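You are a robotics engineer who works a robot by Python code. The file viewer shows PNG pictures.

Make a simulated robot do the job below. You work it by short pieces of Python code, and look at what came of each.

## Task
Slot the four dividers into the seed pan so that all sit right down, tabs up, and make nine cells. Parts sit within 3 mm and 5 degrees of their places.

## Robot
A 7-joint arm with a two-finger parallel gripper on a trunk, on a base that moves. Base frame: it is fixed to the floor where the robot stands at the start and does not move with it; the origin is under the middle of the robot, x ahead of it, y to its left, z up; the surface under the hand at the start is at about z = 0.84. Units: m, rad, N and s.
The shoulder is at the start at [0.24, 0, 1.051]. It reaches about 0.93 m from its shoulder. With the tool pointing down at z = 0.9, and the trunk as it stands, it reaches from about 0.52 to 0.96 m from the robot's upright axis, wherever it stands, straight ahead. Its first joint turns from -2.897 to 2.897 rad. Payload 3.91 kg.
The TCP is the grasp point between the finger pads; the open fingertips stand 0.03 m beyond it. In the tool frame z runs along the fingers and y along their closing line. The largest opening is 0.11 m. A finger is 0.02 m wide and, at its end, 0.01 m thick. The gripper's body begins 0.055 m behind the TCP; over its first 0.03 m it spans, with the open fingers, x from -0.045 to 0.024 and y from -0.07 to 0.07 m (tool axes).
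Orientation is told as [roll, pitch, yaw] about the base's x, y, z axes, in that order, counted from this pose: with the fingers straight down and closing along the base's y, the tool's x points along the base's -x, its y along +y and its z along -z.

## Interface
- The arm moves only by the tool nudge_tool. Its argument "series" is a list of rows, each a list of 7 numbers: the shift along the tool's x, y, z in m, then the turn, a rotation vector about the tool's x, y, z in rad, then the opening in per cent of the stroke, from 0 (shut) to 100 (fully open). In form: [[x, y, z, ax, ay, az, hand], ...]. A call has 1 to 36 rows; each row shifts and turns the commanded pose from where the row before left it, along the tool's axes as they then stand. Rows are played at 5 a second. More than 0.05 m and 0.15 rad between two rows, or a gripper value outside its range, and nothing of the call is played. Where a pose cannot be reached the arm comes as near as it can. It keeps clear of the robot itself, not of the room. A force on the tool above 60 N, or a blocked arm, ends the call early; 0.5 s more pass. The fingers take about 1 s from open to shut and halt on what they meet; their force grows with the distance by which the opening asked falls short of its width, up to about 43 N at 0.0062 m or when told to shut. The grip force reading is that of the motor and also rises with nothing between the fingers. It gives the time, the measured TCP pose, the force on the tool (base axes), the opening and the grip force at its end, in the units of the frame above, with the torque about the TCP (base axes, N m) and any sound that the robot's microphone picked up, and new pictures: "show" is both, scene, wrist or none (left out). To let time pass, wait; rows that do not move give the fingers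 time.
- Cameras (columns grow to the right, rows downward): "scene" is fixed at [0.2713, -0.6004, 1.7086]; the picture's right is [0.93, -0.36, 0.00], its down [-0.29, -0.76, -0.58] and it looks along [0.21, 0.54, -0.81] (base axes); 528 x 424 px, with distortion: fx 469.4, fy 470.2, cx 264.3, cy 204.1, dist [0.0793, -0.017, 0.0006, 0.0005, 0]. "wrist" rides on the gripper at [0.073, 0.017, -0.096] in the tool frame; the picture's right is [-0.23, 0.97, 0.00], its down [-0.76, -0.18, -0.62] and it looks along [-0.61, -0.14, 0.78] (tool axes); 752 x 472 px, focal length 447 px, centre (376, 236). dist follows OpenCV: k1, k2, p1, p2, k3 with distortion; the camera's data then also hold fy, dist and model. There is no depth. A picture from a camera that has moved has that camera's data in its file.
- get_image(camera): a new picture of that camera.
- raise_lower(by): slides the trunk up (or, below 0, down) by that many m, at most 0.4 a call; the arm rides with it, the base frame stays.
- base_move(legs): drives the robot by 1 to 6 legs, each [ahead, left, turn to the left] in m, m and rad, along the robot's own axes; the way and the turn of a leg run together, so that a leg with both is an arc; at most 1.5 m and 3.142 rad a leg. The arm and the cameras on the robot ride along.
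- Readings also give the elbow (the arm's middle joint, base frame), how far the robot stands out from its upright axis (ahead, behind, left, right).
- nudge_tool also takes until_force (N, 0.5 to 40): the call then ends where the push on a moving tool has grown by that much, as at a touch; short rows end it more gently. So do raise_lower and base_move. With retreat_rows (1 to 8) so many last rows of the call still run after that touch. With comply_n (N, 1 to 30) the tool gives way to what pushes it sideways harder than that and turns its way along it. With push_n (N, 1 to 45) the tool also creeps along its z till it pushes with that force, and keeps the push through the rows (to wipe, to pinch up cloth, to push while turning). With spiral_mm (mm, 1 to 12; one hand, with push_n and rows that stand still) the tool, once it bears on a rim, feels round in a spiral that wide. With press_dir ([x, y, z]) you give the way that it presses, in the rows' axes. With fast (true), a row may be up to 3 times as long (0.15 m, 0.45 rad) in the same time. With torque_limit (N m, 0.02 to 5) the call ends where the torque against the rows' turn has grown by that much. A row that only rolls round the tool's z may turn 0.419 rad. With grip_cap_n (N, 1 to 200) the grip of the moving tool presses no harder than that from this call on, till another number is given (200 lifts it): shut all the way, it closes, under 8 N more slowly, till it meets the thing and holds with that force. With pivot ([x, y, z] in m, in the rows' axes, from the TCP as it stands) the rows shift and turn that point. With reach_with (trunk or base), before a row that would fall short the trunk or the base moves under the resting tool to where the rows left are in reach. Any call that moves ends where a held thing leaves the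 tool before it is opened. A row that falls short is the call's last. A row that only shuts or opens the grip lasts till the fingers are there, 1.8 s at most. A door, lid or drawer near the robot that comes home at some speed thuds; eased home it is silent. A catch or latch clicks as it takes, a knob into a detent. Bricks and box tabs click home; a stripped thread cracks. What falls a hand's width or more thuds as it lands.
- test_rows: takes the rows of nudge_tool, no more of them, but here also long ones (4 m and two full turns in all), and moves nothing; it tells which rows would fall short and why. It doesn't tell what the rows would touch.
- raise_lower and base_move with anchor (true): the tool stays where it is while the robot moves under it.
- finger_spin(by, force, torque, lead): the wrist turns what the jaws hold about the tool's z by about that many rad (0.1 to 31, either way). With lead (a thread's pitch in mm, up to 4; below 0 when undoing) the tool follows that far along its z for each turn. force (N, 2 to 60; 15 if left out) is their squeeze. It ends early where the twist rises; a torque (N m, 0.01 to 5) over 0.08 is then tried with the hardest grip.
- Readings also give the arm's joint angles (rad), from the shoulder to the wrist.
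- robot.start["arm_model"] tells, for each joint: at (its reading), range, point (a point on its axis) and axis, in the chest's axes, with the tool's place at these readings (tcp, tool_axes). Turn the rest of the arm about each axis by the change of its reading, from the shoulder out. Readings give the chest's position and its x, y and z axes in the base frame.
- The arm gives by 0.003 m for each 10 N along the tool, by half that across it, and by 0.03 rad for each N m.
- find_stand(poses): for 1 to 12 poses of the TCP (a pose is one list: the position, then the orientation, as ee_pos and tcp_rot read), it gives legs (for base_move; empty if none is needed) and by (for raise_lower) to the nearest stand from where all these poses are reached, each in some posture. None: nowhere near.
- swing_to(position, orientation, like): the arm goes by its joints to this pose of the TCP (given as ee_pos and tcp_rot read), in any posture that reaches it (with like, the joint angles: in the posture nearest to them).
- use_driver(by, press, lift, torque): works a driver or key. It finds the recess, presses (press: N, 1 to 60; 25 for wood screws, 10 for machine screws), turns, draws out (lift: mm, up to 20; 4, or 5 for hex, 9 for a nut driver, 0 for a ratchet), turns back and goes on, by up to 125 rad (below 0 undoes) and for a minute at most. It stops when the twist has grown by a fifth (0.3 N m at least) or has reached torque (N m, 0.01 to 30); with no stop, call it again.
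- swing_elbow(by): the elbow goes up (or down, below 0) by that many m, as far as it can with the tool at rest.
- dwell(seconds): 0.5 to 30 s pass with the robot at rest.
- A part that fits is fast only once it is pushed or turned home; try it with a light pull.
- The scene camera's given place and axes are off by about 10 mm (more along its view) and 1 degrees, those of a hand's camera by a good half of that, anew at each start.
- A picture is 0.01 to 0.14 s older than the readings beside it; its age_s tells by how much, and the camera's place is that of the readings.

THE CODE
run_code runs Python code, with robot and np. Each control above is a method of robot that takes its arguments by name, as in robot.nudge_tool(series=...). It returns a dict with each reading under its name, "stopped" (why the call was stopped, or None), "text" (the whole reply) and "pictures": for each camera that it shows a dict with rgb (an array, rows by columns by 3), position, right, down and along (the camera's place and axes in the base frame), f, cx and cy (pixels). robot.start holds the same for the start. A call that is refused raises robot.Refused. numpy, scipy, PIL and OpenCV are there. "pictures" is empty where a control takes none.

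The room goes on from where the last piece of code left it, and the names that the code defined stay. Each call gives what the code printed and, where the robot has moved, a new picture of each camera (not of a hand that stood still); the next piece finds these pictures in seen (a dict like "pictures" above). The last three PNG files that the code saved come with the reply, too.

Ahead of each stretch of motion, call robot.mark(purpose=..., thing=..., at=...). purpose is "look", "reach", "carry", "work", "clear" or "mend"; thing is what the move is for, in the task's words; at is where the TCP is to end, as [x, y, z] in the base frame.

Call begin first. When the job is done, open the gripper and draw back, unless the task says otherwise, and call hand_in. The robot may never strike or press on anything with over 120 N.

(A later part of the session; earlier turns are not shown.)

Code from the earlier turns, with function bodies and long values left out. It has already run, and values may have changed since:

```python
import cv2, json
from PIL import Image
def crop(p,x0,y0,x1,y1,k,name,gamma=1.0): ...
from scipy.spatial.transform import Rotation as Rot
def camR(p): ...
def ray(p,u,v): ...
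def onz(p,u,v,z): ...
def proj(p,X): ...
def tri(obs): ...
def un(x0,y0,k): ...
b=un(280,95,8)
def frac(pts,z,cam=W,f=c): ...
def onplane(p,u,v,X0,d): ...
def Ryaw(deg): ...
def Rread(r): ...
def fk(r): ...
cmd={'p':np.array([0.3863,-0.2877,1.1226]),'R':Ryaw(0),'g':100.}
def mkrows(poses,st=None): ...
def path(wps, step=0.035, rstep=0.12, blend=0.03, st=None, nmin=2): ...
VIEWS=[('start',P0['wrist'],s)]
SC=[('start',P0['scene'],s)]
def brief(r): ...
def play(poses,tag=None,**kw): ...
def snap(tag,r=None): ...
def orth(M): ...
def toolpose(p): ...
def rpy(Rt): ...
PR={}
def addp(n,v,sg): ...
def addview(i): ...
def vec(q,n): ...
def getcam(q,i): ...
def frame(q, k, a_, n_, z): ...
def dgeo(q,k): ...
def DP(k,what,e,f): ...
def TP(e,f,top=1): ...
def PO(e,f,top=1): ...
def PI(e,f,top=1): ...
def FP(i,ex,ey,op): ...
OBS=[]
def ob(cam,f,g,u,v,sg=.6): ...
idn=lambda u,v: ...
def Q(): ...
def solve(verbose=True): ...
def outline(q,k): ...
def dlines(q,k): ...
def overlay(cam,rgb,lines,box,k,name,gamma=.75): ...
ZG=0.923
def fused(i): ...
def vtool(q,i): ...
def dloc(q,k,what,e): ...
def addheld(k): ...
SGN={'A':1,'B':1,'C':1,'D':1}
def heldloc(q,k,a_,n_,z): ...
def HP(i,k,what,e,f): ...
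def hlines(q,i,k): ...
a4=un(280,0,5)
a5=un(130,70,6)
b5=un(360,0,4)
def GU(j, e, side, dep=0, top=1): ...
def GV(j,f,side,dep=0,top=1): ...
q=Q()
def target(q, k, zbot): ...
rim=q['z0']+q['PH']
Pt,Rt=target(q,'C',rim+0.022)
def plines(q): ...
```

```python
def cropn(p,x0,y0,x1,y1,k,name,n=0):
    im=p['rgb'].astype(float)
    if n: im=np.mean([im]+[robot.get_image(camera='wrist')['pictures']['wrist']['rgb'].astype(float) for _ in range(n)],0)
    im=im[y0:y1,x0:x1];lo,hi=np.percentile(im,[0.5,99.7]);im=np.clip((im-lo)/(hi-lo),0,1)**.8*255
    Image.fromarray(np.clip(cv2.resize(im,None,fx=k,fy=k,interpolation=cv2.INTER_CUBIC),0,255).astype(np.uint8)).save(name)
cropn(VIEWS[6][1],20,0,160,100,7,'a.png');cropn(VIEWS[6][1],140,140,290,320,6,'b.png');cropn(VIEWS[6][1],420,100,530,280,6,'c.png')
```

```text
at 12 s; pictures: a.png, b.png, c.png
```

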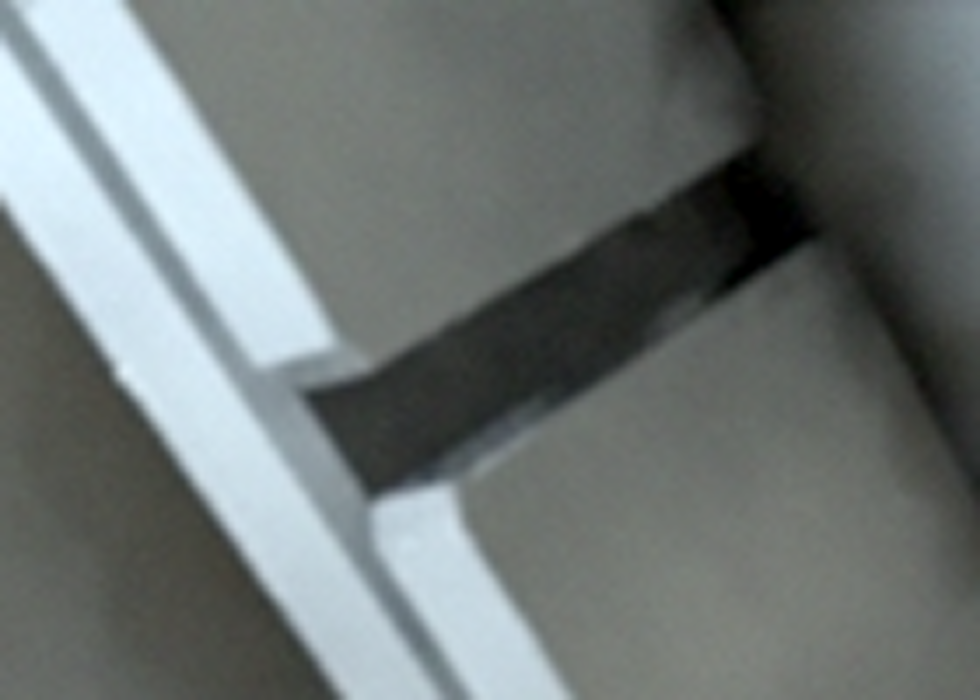

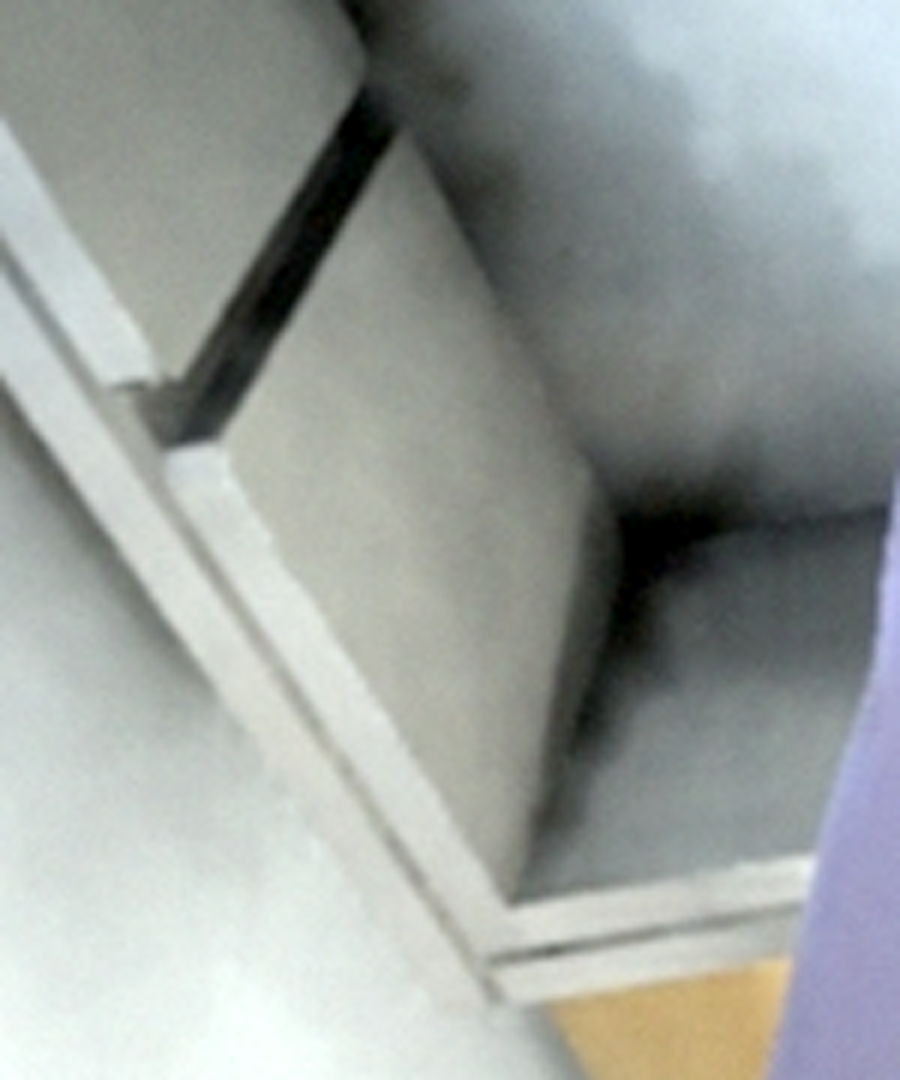

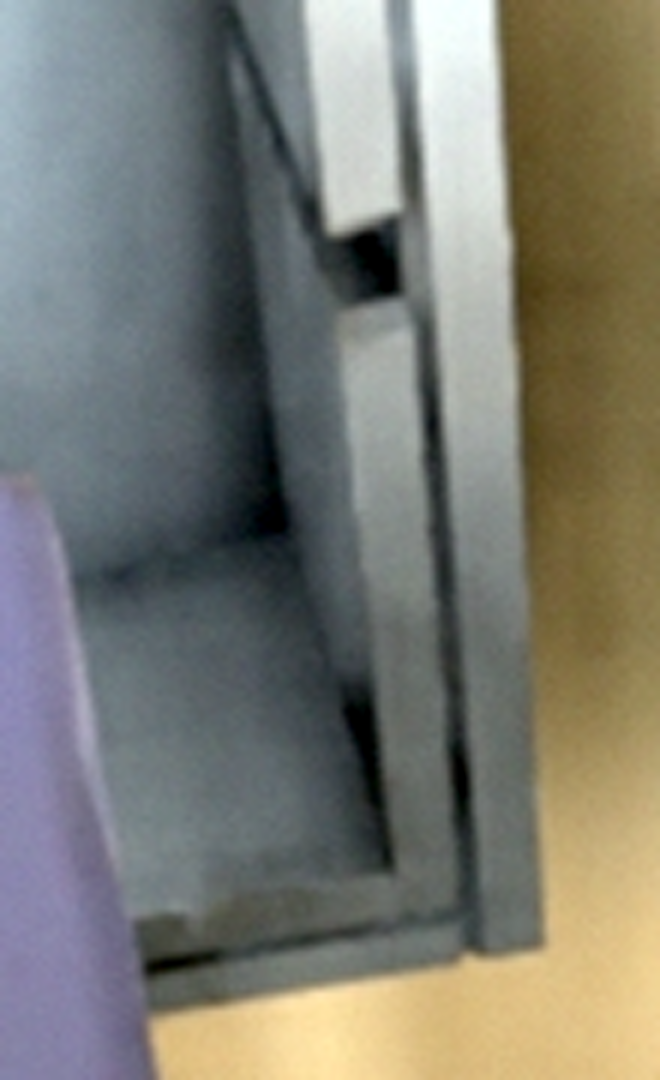

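```python
addview(6);a6=un(20,0,7);b6=un(140,140,6);c6=un(420,100,6)
def GVn(j,f,side,dep=0):
    return lambda q:frame(q,'P',q['v%d'%j]+q['dv%d'%j]+side*q['gw']/2,f*(q['PW']/2-q['wall']+dep*q['ld']),q['PH']-(q['gm']-q['gw'])/2)
def GUn(j,e,side,dep=0):
    return lambda q:frame(q,'P',e*(q['PL']/2-q['wall']+dep*q['ld']),q['u%d'%j]+q['du%d'%j]+side*q['gw']/2,q['PH']-(q['gm']-q['gw'])/2)
def drop(cam,f,u,v):
    uv=np.array(f(u,v));n=len(OBS);OBS[:]=[o for o in OBS if not(o[0]==cam and np.allclose(o[2],uv))];assert len(OBS)==n-1
for u,v in[(869,293),(843,238),(672,1098),(628,1108)]:drop(5,a5,u,v)
drop(5,b5,461,1114)
for u,v in[(200,528),(176,317),(797,511),(746,303)]:drop('S',b,u,v)
for g,u,v in [(GV(1,1,-1),339,345),(GV(1,1,-1,1),258,370),(GVn(1,1,-1),375,372),(GVn(1,1,-1,1),298,393),(GVn(1,1,1),452,480),(GVn(1,1,1,1),371,501),(GV(1,1,1),464,530),(GV(1,1,1,1),378,553)]:ob(6,a6,g,u,v)
ob(6,a6,GV(1,1,1,0,0),822,232,1)
for g,u,v in [(GV(2,1,-1),160,376),(GV(2,1,-1,1),108,385),(GVn(2,1,1),219,443),(GVn(2,1,1,1),166,452),(PI(1,1),513,906)]:ob(6,b6,g,u,v)
ob(6,b6,GV(2,1,1,0,0),402,126,1)
for g,u,v in [(GV(2,-1,-1),328,236),(GV(2,-1,-1,1),402,217),(GVn(2,-1,1),336,309),(GVn(2,-1,1,1),404,293),(GV(2,-1,1),342,348),(GV(2,-1,1,1),413,331),(PI(1,-1),394,872),(PO(1,-1),547,945)]:ob(6,c6,g,u,v)
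for n in('du1','du2','dv1','dv2'):PR[n][2]=.0003
solve();q=Q();rim=q['z0']+q['PH'];Pt,Rt=target(q,'C',rim+0.022);print(rim,Pt,rpy(Rt));print('now',vtool(q,6)[0],rpy(vtool(q,6)[1]),'cmd',cmd['p'],rpy(cmd['R']))
def inpan(q,X):
    d=X-[q['Px'],q['Py'],q['z0']];ca,sa=np.cos(q['Pa']),np.sin(q['Pa']);return np.array([d[0]*ca+d[1]*sa,d[0]*sa-d[1]*ca,d[2]])*1000
def ends(q,k,tp,tR):
    L=dgeo(q,k)[0];return np.array([inpan(q,tp+tR@heldloc(q,k,e*L/2,0,0)) for e in(-1,1)]).round(1)
print(ends(q,'C',*vtool(q,6)))
```

```text
rms 0.7953542059213289 [(np.int64(4), 0, array([ 0.8, -2.6])), (np.int64(77), 1, array([-1., -3.])), (np.int64(108), 2, array([0.1, 2.5])), (np.int64(158), 4, array([ 0.3, -2.5])), (np.int64(164), 4, array([-2.8, -0.3])), (np.int64(185), 5, array([-2.9,  1.1])), (np.int64(221), 6, array([ 0.3, -2.7]))]
wtx -1.9±0.4; wrx -11.1±1.1; stx 6.5±3.3; srx -11.0±3.4; wty 0.2±0.2; wry -13.6±1.2; sty -3.7±2.6; sry -0.1±4.0; wtz 0.6±0.8; wrz 0.5±1.4; stz 9.0±3.3; srz -1.5±1.6; z0 844.2±0.9; H 61.1±0.4; t 5.7±0.0; th 22.0±0.1; tw 32.3±0.1; tc 3.9±0.1; LL 240.5±0.4; LS 170.9±0.3; v1 -28.1±0.2; v2 52.1±0.3; u1 -37.4±0.3; u2 17.9±0.2; sw 7.2±0.1; sd 30.9±0.3; tabL 11.9±0.2; tabS -10.2±0.1; sc 1.9±0.1; Ax 459.2±0.3; Ay -303.2±0.4; Aa 1164.0±1.9; Bx 474.7±0.4; By -344.4±0.3; Ba 1175.7±2.0; Cx 523.1±0.3; Cy -334.5±0.4; Ca 1123.6±2.0; Dx 612.9±0.4; Dy -316.4±0.4; Da 1153.8±2.0; Tx 528.6±0.7; Ty -322.2±0.5; Ta 1160.6±2.0; TW 189.4±0.8; TL 279.7±1.1; TH 11.5±1.2; Px 699.2±0.4; Py -0.7±0.6; Pa 1242.0±1.5; PW 188.7±0.5; PL 259.2±0.7; PH 67.0±0.5; wall 13.9±0.2; gd 6.0±4.0; gw 6.7±0.2; pf 8.0±0.9; gc 3.0±3.0; fw 9.6±0.2; fz 29.9±0.5; fo 1.2±0.3; v0tx -0.5±0.3; v0rx 0.6±0.9; v0ty 0.2±0.3; v0ry 0.6±0.9; v0tz 0.1±0.3; v0rz 0.3±0.8; v1tx -0.2±0.2; v1rx -0.1±0.8; v1ty -0.3±0.2; v1ry 0.0±0.9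; v1tz -0.0±0.3; v1rz -0.5±0.8; v2tx 0.3±0.2; v2rx 0.3±0.9; v2ty -0.1±0.2; v2ry -0.7±1.0; v2tz -0.0±0.2; v2rz 0.1±0.8; v3tx -0.1±0.2; v3rx 0.2±1.0; v3ty 0.1±0.2; v3ry 0.1±1.0; v3tz -0.1±0.3; v3rz -0.0±0.9; v4tx 0.8±0.2; v4rx -0.1±0.9; v4ty 0.5±0.2; v4ry 0.3±0.9; v4tz -0.1±0.2; v4rz -0.1±0.8; hCx 0.8±0.4; hCy 0.1±0.1; hCz 76.5±0.9; hrCx -0.4±1.8; hrCy -1.0±3.3; hrCz 0.6±1.8; v5tx 0.1±0.2; v5rx 0.0±0.9; v5ty 0.1±0.3; v5ry -0.2±0.9; v5tz 0.1±0.3; v5rz 0.1±0.9; du1 0.0±0.3; du2 0.2±0.2; dv1 0.7±0.3; dv2 0.1±0.2; gm 11.0±0.2; ld 5.7±0.1; v6tx -0.2±0.3; v6rx 0.1±0.9; v6ty -0.5±0.4; v6ry -0.4±1.0; v6tz 0.0±0.3; v6rz -0.1±0.9
0.9111156239183389 [0.668  0.0234 1.0096] [-0.0004  0.001   1.2426]
now [0.6675 0.0221 1.0102] [-0.002   0.0023  1.2422] cmd [0.667  0.0212 1.0106] [-0.0006  0.0001  1.2412]
[[-121.7  -37.4   89.7]
 [ 118.8  -37.3   89.4]]
at 12 s; pictures: none, as the robot has not moved
```

```python
def lower(q,k,off=np.zeros(3),floor=None,over=0.002):
    rim=q['z0']+q['PH'];floor=floor or q['z0']+0.0065
    P1,R1=target(q,k,rim+0.008);P1=P1+off;dz=P1[2]-(rim+0.008)
    ps=path([(P1,R1,0)],step=0.006);z=rim+0.008
    while z>floor-over+1e-6:
        st=0.002 if (z>rim-0.005 or z<floor+0.007) else 0.005
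        if k!='C' and abs(z-(floor+0.058))<0.004: st=0.002
        z=max(z-st,floor-over);ps.append((np.array([P1[0],P1[1],z+dz]),R1,0))
    return ps
ps=lower(q,'C',off=np.array([-0.0002,-0.0005,0]));print(len(ps),ps[-1][0])
r=play(ps,'downC',until_force=7);print(r['text'])
print(fused(7)[0],ends(q,'C',*fused(7)))
overlay(getcam(q,7),VIEWS[7][1]['rgb'],plines(q),(0,0,752,380),1.6,'a.png')
crop(SC[7][1],280,95,410,225,8,'c.png',0.8)
```

```text
25 [0.6678 0.0229 0.9251]
t 17.3 stop: None pos [0.6683, 0.0232, 0.9266] rot [-0.001, -0.002, 1.243] F [-0.6, -0.6, 2.8] M [0.16, -0.06, -0.02] open 0.0051 gf 42.8
clock: 17.3
ee_pos: [0.6683, 0.0232, 0.9266]
tcp_rot: [-0.001, -0.002, 1.243]
wrist_force: [-0.6, -0.6, 2.8]
moment: [0.16, -0.06, -0.02]
opening: 0.0051
gripper_force: 42.8
joint angles: [-1.089, 1.702, 1.433, 2.046, 1.393, 1.63, 0.927]
elbow: [0.4376, 0.2989, 1.1042]
joints allow a turn about the tool's z of: [2.094, -4.014]
trunk travel left (down, up): [-0.566, 0.116]
robot x, y, heading: [0.0012, -0.001, -0.003]
stands out: [0.728, 0.34, 0.367, 0.34]
chest position: [0.14, -0.0001, 1.0511]
chest axes: [[1.0, 0.0, 0.0002], [0.0, 1.0, 0.0001], [-0.0002, -0.0001, 1.0]]
[0.668  0.0227 0.9264] [[-120.6  -37.     5.3]
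 [ 119.8  -37.1    6.1]]
at 17 s; pictures: scene, wrist, a.png, c.png
```

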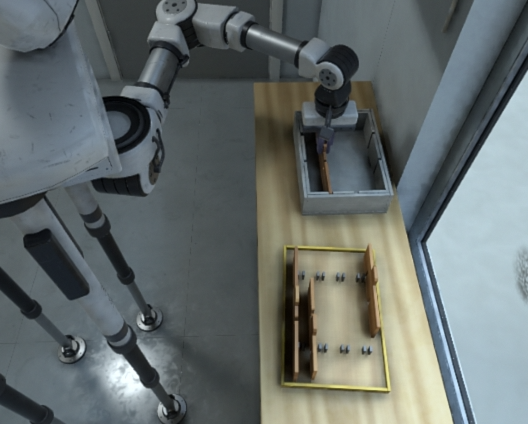

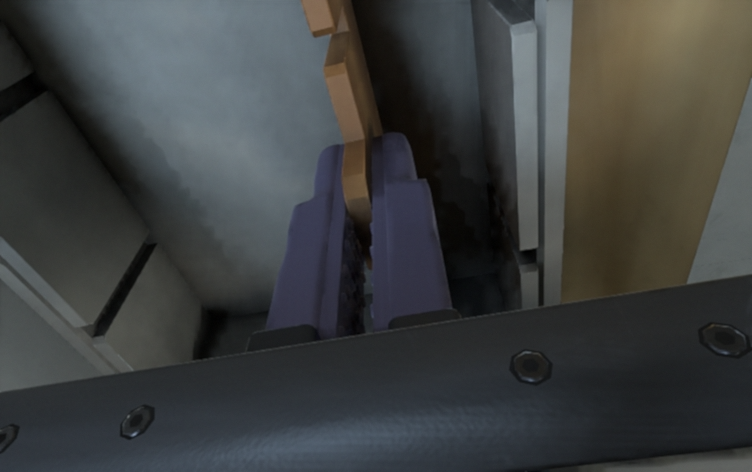

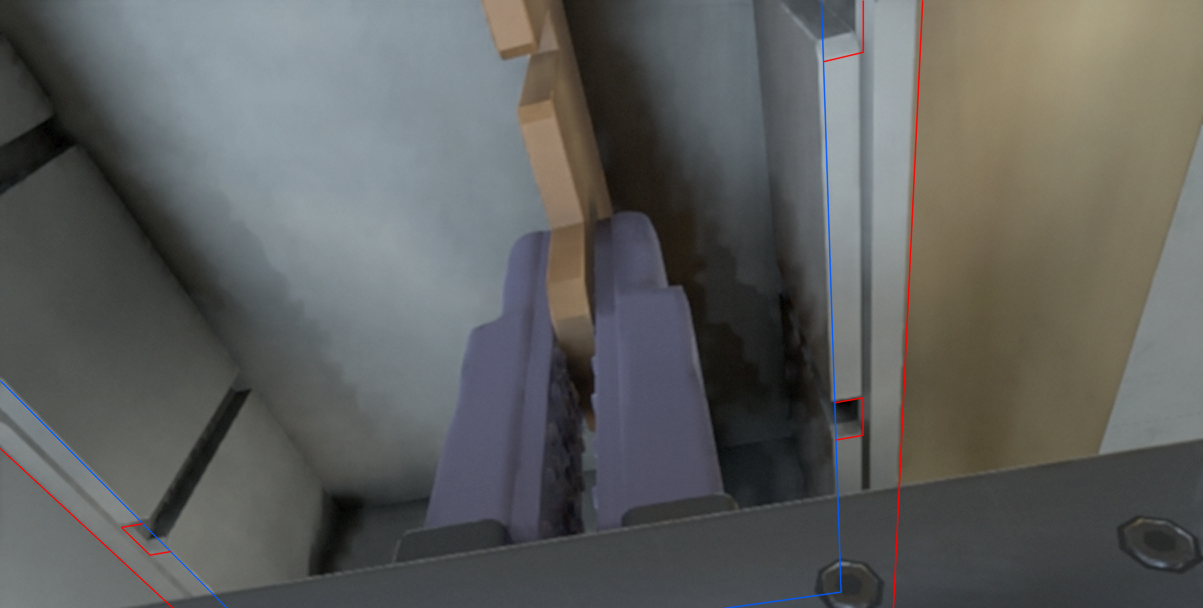

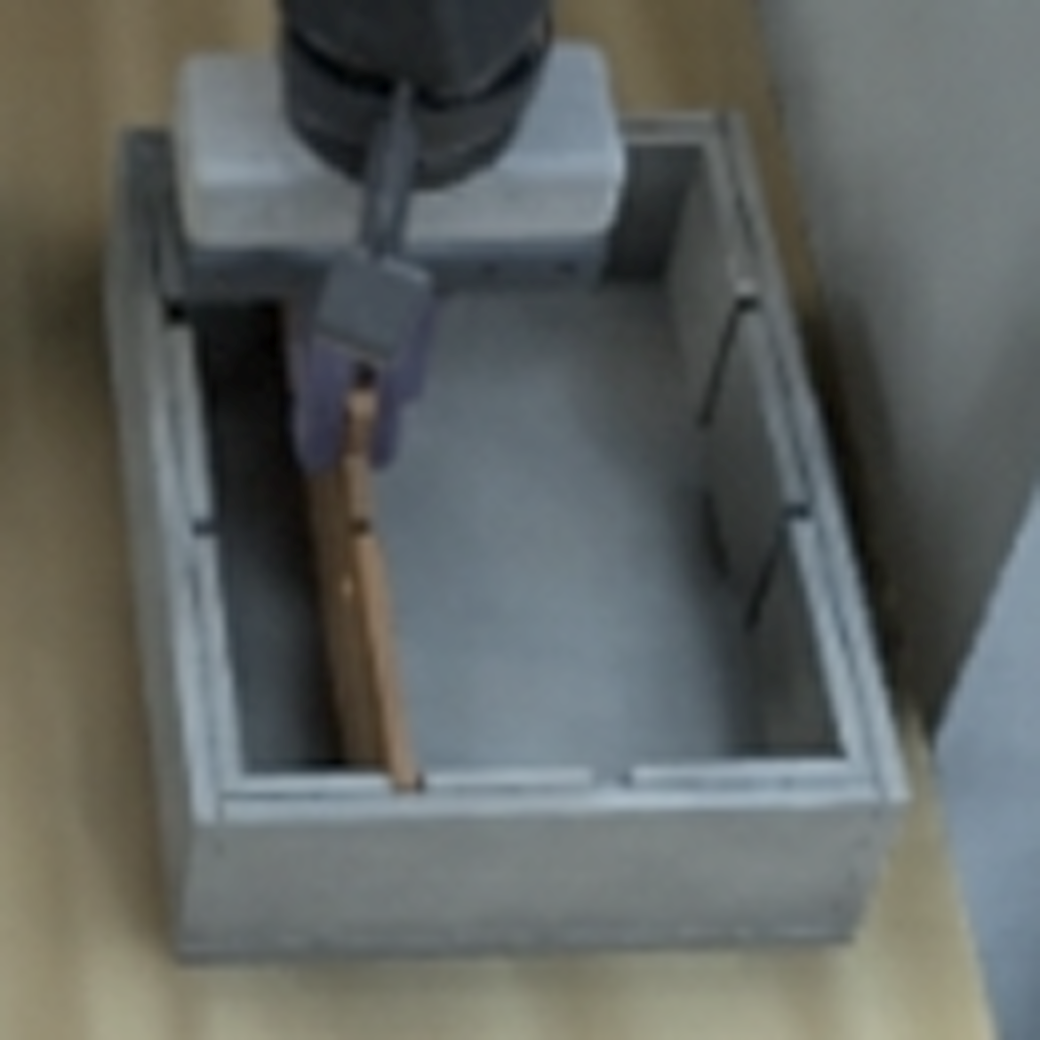

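```python
cropn(VIEWS[7][1],470,0,600,310,4,'b.png');cropn(VIEWS[7][1],0,60,200,380,4,'c.png')
robot.mark(purpose='clear',thing='long divider with both slots up',at=[float(cmd['p'][0]),float(cmd['p'][1]),0.99])
Pc=cmd['p'].copy();Rc=cmd['R'].copy()
r=play([(Pc,Rc,18)])
tabB=frame(q,'B',q['tabS'],0,0);Rg=Ryaw(np.degrees(q['Ba']))
robot.mark(purpose='reach',thing='short divider with one slot down and one up',at=[float(tabB[0]),float(tabB[1]),ZG])
ps=path([([Pc[0],Pc[1],1.0],Rc,18),([tabB[0],tabB[1],1.0],Rg,18),([tabB[0],tabB[1],0.975],Rg,18)],step=0.04,blend=0.03)
print(robot.test_rows(series=mkrows(ps))['text'])
r=play(ps,'hovB')
overlay(getcam(q,8),VIEWS[8][1]['rgb'],sum([dlines(q,k) for k in 'ABD'],[]),(100,0,700,360),2,'a.png')
```

```text
t 18.1 stop: None pos [0.6683, 0.0226, 0.9265] rot [-0.001, -0.002, 1.245] F [0.1, 0.5, -0.5] M [0.01, 0.02, 0.01] open 0.0204 gf 0.1
every row is in reach
t 21.6 stop: None pos [0.4709, -0.3545, 0.9743] rot [-0.003, -0.002, 1.178] F [0.1, 0.4, 0.7] M [0.0, 0.04, 0.0] open 0.0204 gf 0.2
at 22 s; pictures: scene, wrist, b.png, c.png, a.png
```

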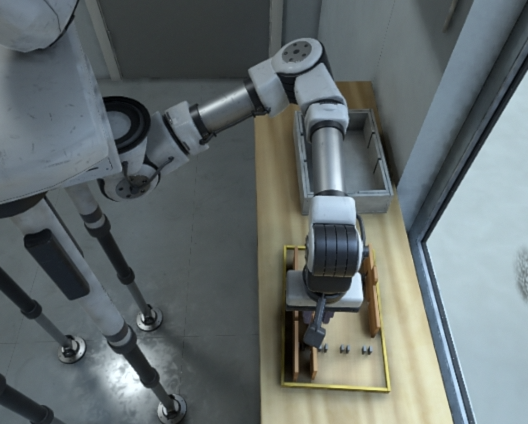

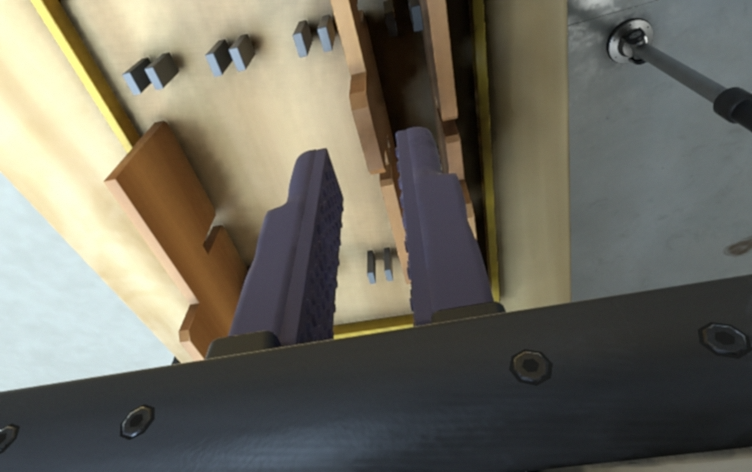

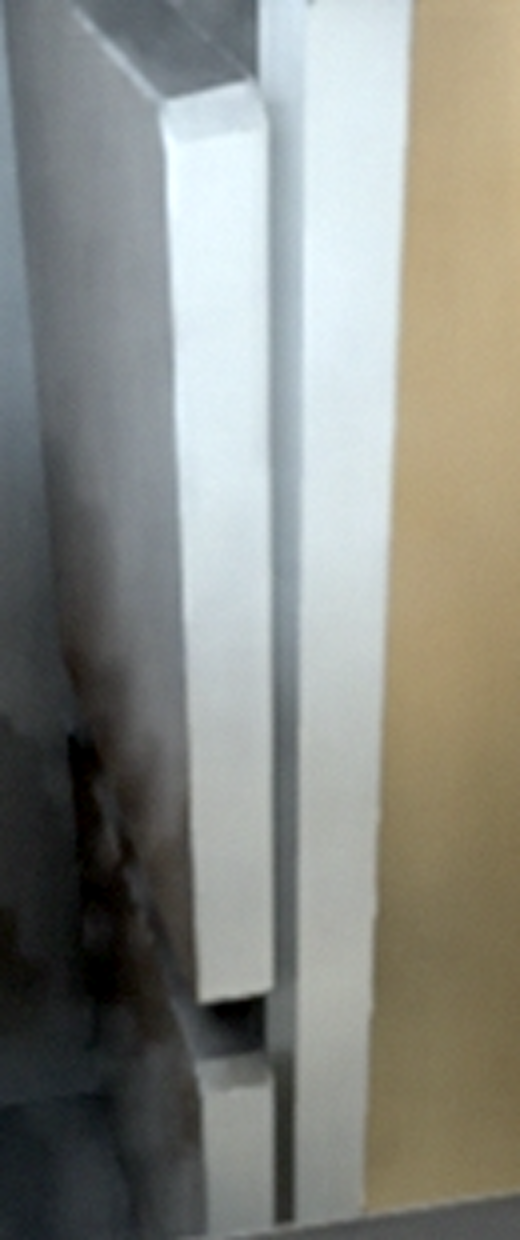

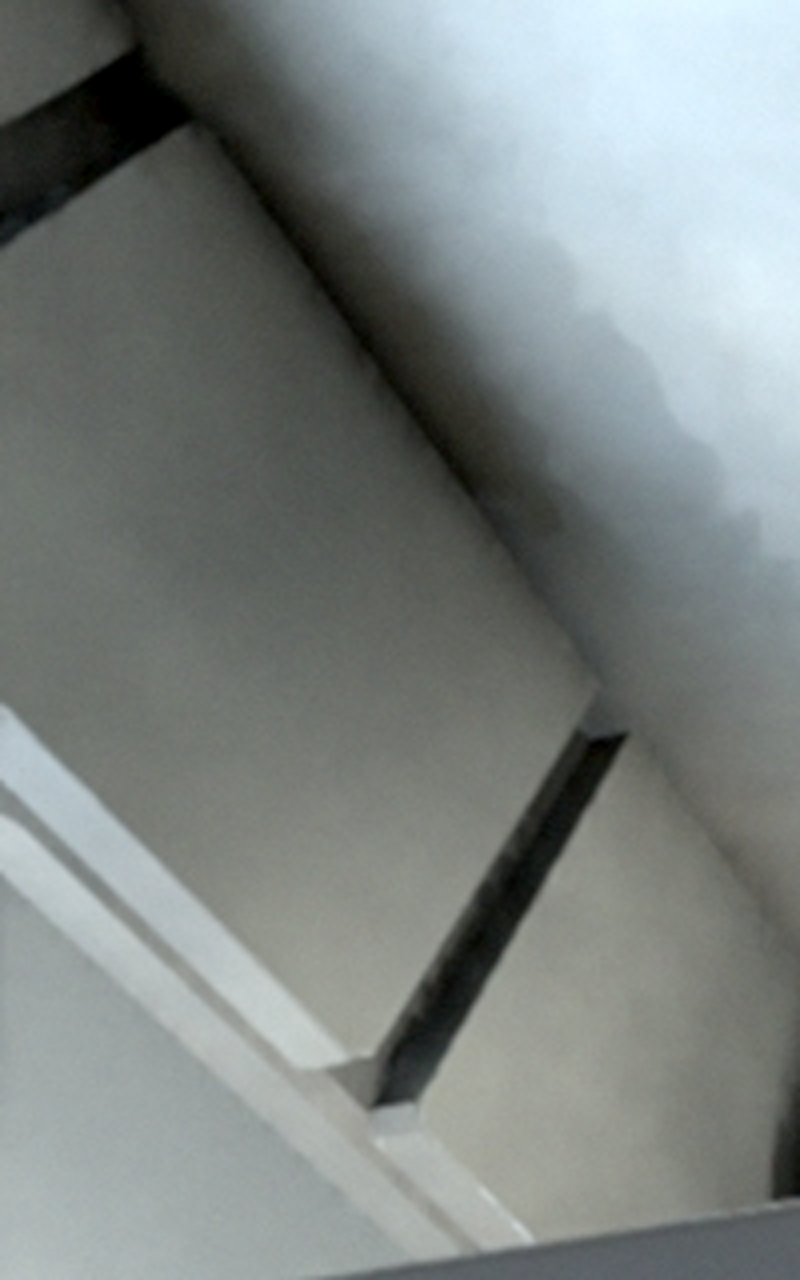

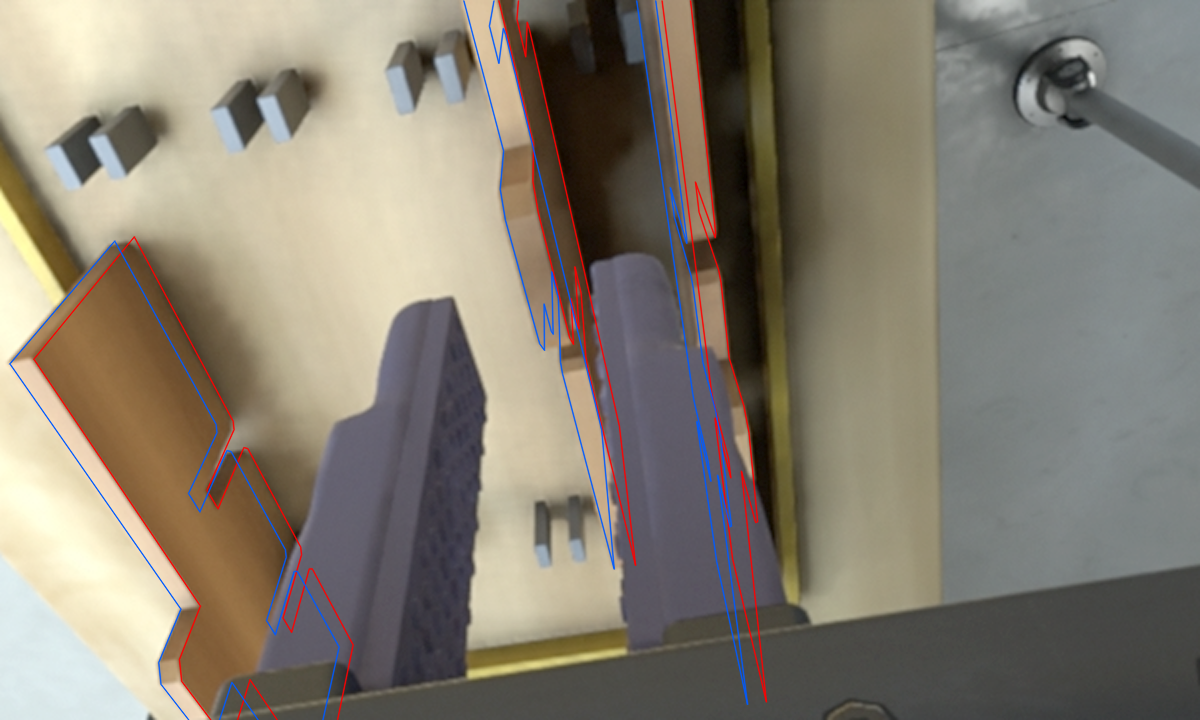

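```python
Pg=np.array([tabB[0],tabB[1],ZG])
r=play(path([(Pg,Rg,15)],step=0.015)+[(Pg,Rg,0)],'gripB')
print(fused(9)[0],rpy(fused(9)[1]))
crop(VIEWS[9][1],280,0,480,230,5,'a.png',0.7)
```

```text
t 23.9 stop: None pos [0.47, -0.3535, 0.9232] rot [-0.002, -0.002, 1.178] F [-0.7, 0.2, 0.2] M [0.01, 0.01, -0.05] open 0.0053 gf 43.1
[ 0.4711 -0.354   0.9232] [-0.0026 -0.0017  1.178 ]
at 24 s; pictures: scene, wrist, a.png
```

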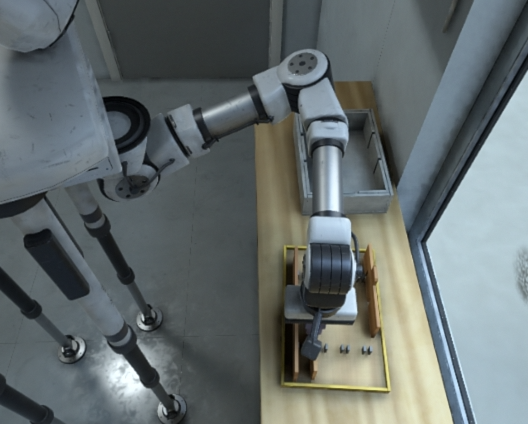

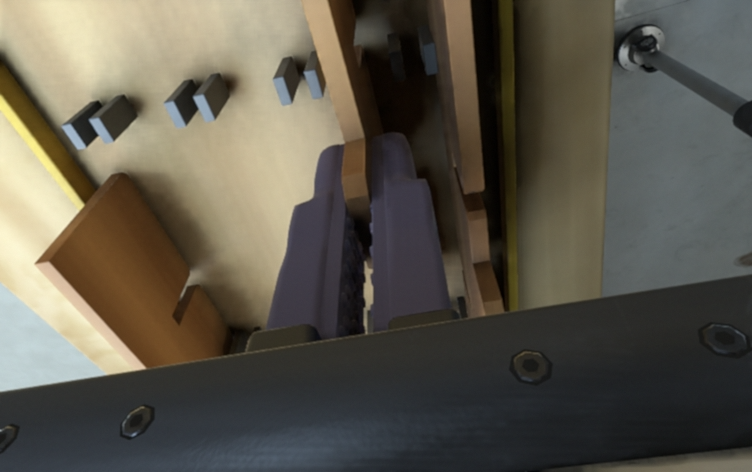

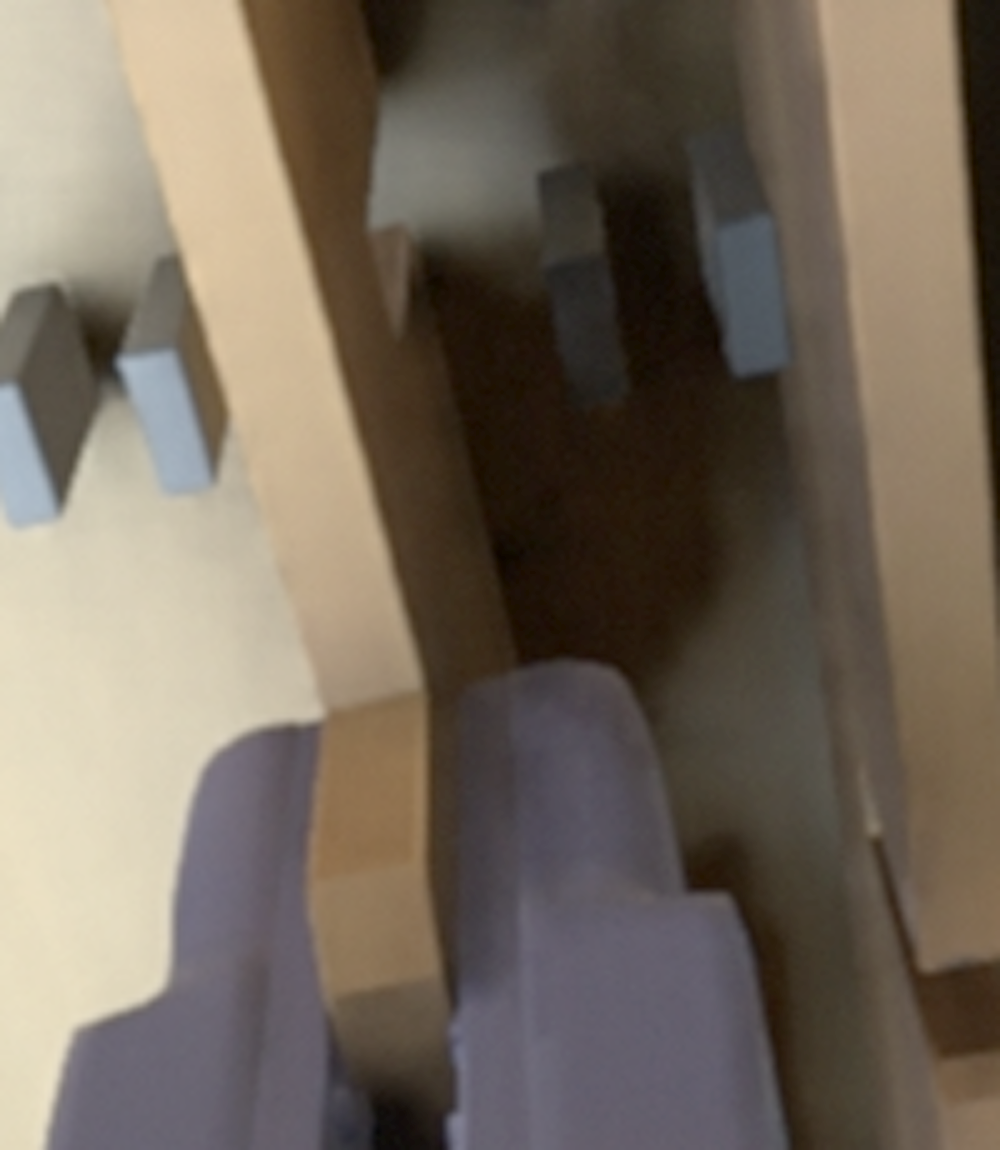

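```python
addview(7);b7=un(470,0,4);c7=un(0,60,4)
for g,u,v in [(GVn(1,-1,1),163,102),(GVn(1,-1,1,1),251,78),(GV(1,-1,1),169,147),(GV(1,-1,1,1),267,125),(GV(2,-1,-1),198,1003),(GV(2,-1,-1,1),272,991),(GV(2,-1,1),202,1092),(GV(2,-1,1,1),272,1081)]:ob(7,b7,g,u,v)
for g,u,v in [(GV(2,1,-1),347,1059),(GV(2,1,-1,1),300,1068),(GVn(2,1,1),417,1102),(GVn(2,1,1,1),371,1108),(GV(2,1,1,0,0),630,732),(GV(1,1,1,0,0),194,119)]:ob(7,c7,g,u,v)
addheld('B');PR['hBz'][:2]=[.077,.077]
for w,e,f,u,v in [('root',-1,1,325,713),('root',-1,-1,424,691),('sh',-1,1,308,883),('sh',-1,-1,424,858),('tab',-1,1,326,1003),('tab',-1,-1,443,977),('s0',1,-1,397,343)]:ob(9,a4,HP(9,'B',w,e,f),u,v)
solve();q=Q();rim=q['z0']+q['PH'];print(ends(q,'C',*vtool(q,7)))
Pt,Rt=target(q,'B',rim+0.022);print(Pt,rpy(Rt))
robot.mark(purpose='carry',thing='short divider with one slot down and one up',at=[float(Pt[0]),float(Pt[1]),0.927])
ps=path([([Pg[0],Pg[1],1.06],Rg,0),([Pt[0],Pt[1],1.05],Rt,0),(Pt,Rt,0)],step=0.035,blend=0.035)
t=robot.test_rows(series=mkrows(ps))['text'];print(len(ps),t)
if 'every row' in t:
    r=play(ps,'carB')
    overlay(getcam(q,10),VIEWS[10][1]['rgb'],plines(q),(0,0,752,380),1.8,'a.png')
    crop(SC[10][1],280,75,410,225,7,'c.png',0.8)
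    print(ends(q,'B',*fused(10)),r['joint angles'])
```

```text
rms 0.8228678706720105 [(np.int64(4), 0, array([ 1. , -2.6])), (np.int64(77), 1, array([-1. , -3.1])), (np.int64(108), 2, array([-0.2,  2.4])), (np.int64(164), 4, array([-2.8, -0.3])), (np.int64(185), 5, array([-2.8,  1.3])), (np.int64(221), 6, array([ 0.3, -2.9])), (np.int64(230), 7, array([2.2, 0.2])), (np.int64(237), 7, array([2.2, 0.9]))]
wtx -2.2±0.4; wrx -10.5±0.9; stx 6.4±3.2; srx -12.0±3.4; wty 0.2±0.2; wry -12.7±1.0; sty -3.0±2.6; sry -0.3±4.0; wtz 0.9±0.8; wrz 0.7±1.2; stz 9.2±3.3; srz -1.9±1.5; z0 843.6±0.8; H 61.3±0.4; t 5.7±0.0; th 22.0±0.1; tw 32.3±0.1; tc 3.9±0.1; LL 240.5±0.4; LS 170.9±0.3; v1 -28.1±0.2; v2 52.1±0.2; u1 -38.0±0.3; u2 17.9±0.2; sw 7.1±0.1; sd 31.0±0.3; tabL 11.9±0.2; tabS -10.2±0.1; sc 1.9±0.1; Ax 459.3±0.3; Ay -303.3±0.4; Aa 1163.9±1.8; Bx 474.9±0.3; By -344.5±0.3; Ba 1175.6±1.9; Cx 523.2±0.3; Cy -334.6±0.4; Ca 1123.6±1.9; Dx 613.1±0.4; Dy -316.5±0.4; Da 1154.1±1.9; Tx 528.7±0.7; Ty -322.3±0.4; Ta 1160.6±1.9; TW 189.5±0.8; TL 279.8±1.1; TH 11.6±1.2; Px 699.6±0.3; Py -0.8±0.5; Pa 1241.8±1.3; PW 188.9±0.4; PL 259.1±0.6; PH 66.9±0.5; wall 13.8±0.1; gd 6.0±4.0; gw 6.8±0.1; pf 8.1±0.6; gc 3.0±3.0; fw 9.6±0.2; fz 29.9±0.5; fo 1.2±0.3; v0tx -0.4±0.3; v0rx 0.9±1.0; v0ty 0.3±0.3; v0ry 0.4±0.8; v0tz 0.2±0.3; v0rz 0.4±0.8; v1tx -0.2±0.2; v1rx 0.2±0.8; v1ty -0.2±0.2; v1ry -0.0±0.8; v1tz -0.0±0.3; v1rz -0.5±0.8; v2tx 0.3±0.2; v2rx 0.3±0.9; v2ty -0.2±0.2; v2ry -0.7±1.0; v2tz -0.0±0.2; v2rz 0.1±0.8; v3tx -0.1±0.2; v3rx 0.2±1.0; v3ty -0.0±0.2; v3ry 0.1±1.0; v3tz -0.2±0.3; v3rz -0.0±0.9; v4tx 0.8±0.2; v4rx -0.0±0.9; v4ty 0.3±0.2; v4ry 0.6±0.9; v4tz -0.2±0.2; v4rz -0.1±0.8; hCx 0.7±0.4; hCy 0.0±0.1; hCz 76.9±0.8; hrCx -0.2±1.8; hrCy -1.4±3.3; hrCz 0.3±1.8; v5tx 0.1±0.2; v5rx -0.1±0.9; v5ty 0.1±0.2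; v5ry -0.2±0.9; v5tz 0.1±0.3; v5rz -0.1±0.8; du1 0.0±0.3; du2 0.3±0.2; dv1 0.7±0.2; dv2 0.0±0.2; gm 11.0±0.1; ld 5.6±0.1; v6tx -0.1±0.2; v6rx 0.1±0.9; v6ty -0.7±0.3; v6ry -0.4±0.9; v6tz -0.2±0.2; v6rz -0.2±0.8; v7tx -0.2±0.2; v7rx -0.7±1.0; v7ty 0.2±0.3; v7ry -0.5±0.9; v7tz 0.3±0.2; v7rz 0.2±0.8; hBx 1.2±0.5; hBy 0.2±0.1; hBz 76.5±0.9; hrBx -0.2±1.8; hrBy 1.8±3.8; hrBz 0.4±2.0
[[-120.5  -37.3    5.8]
 [ 120.   -37.6    6.6]]
[0.7079 0.0513 1.009 ] [-0.0002 -0.0018 -0.3286]
20 every row is in reach
t 28.3 stop: None pos [0.7066, 0.0517, 1.0091] rot [0.0, -0.004, -0.329] F [-1.1, 0.6, -1.1] M [0.0, 0.0, 0.03] open 0.0053 gf 42.4
[[ 51.9 -85.8  88.1]
 [ 51.7  85.1  88.3]] [-1.049, 1.772, 1.302, 1.824, 1.304, 1.772, 2.642]
at 28 s; pictures: scene, wrist, a.png, c.png
```

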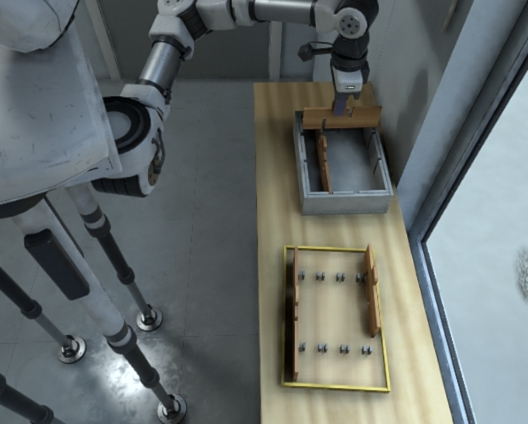

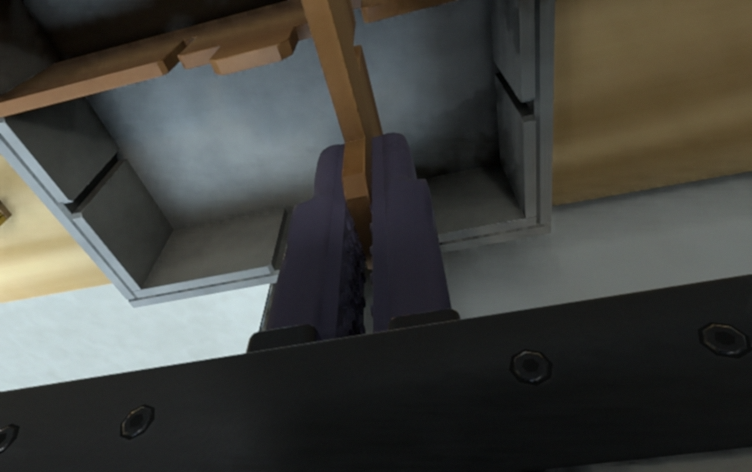

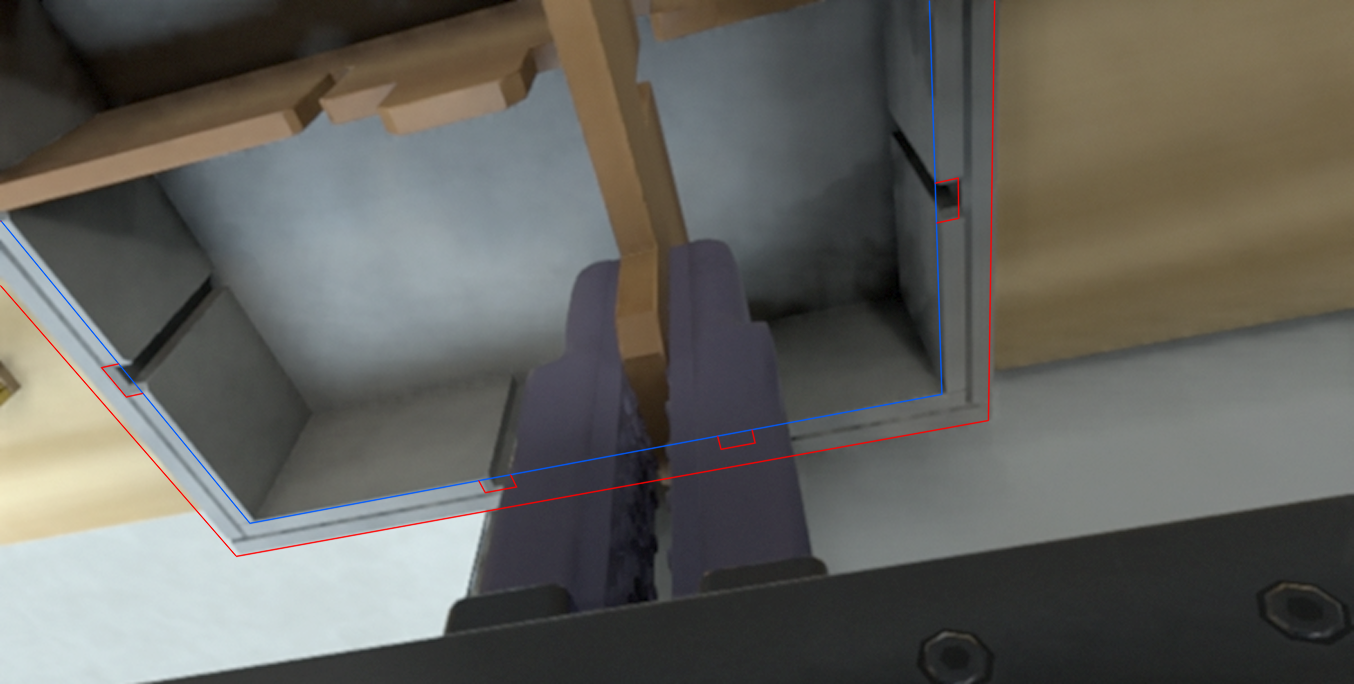

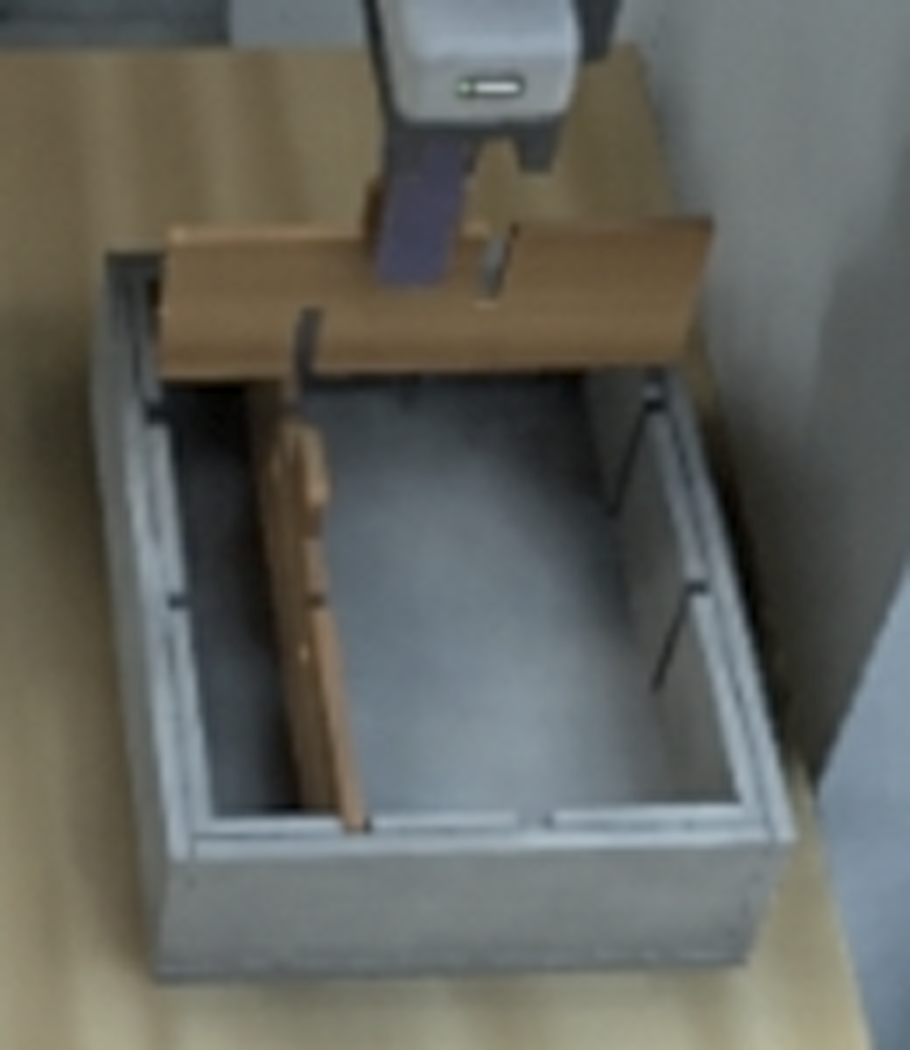

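```python
cropn(VIEWS[10][1],140,0,400,110,5,'a.png');cropn(VIEWS[10][1],40,140,200,320,6,'b.png');cropn(VIEWS[10][1],460,60,580,250,6,'c.png')
```

```text
at 28 s; pictures: a.png, b.png, c.png
```

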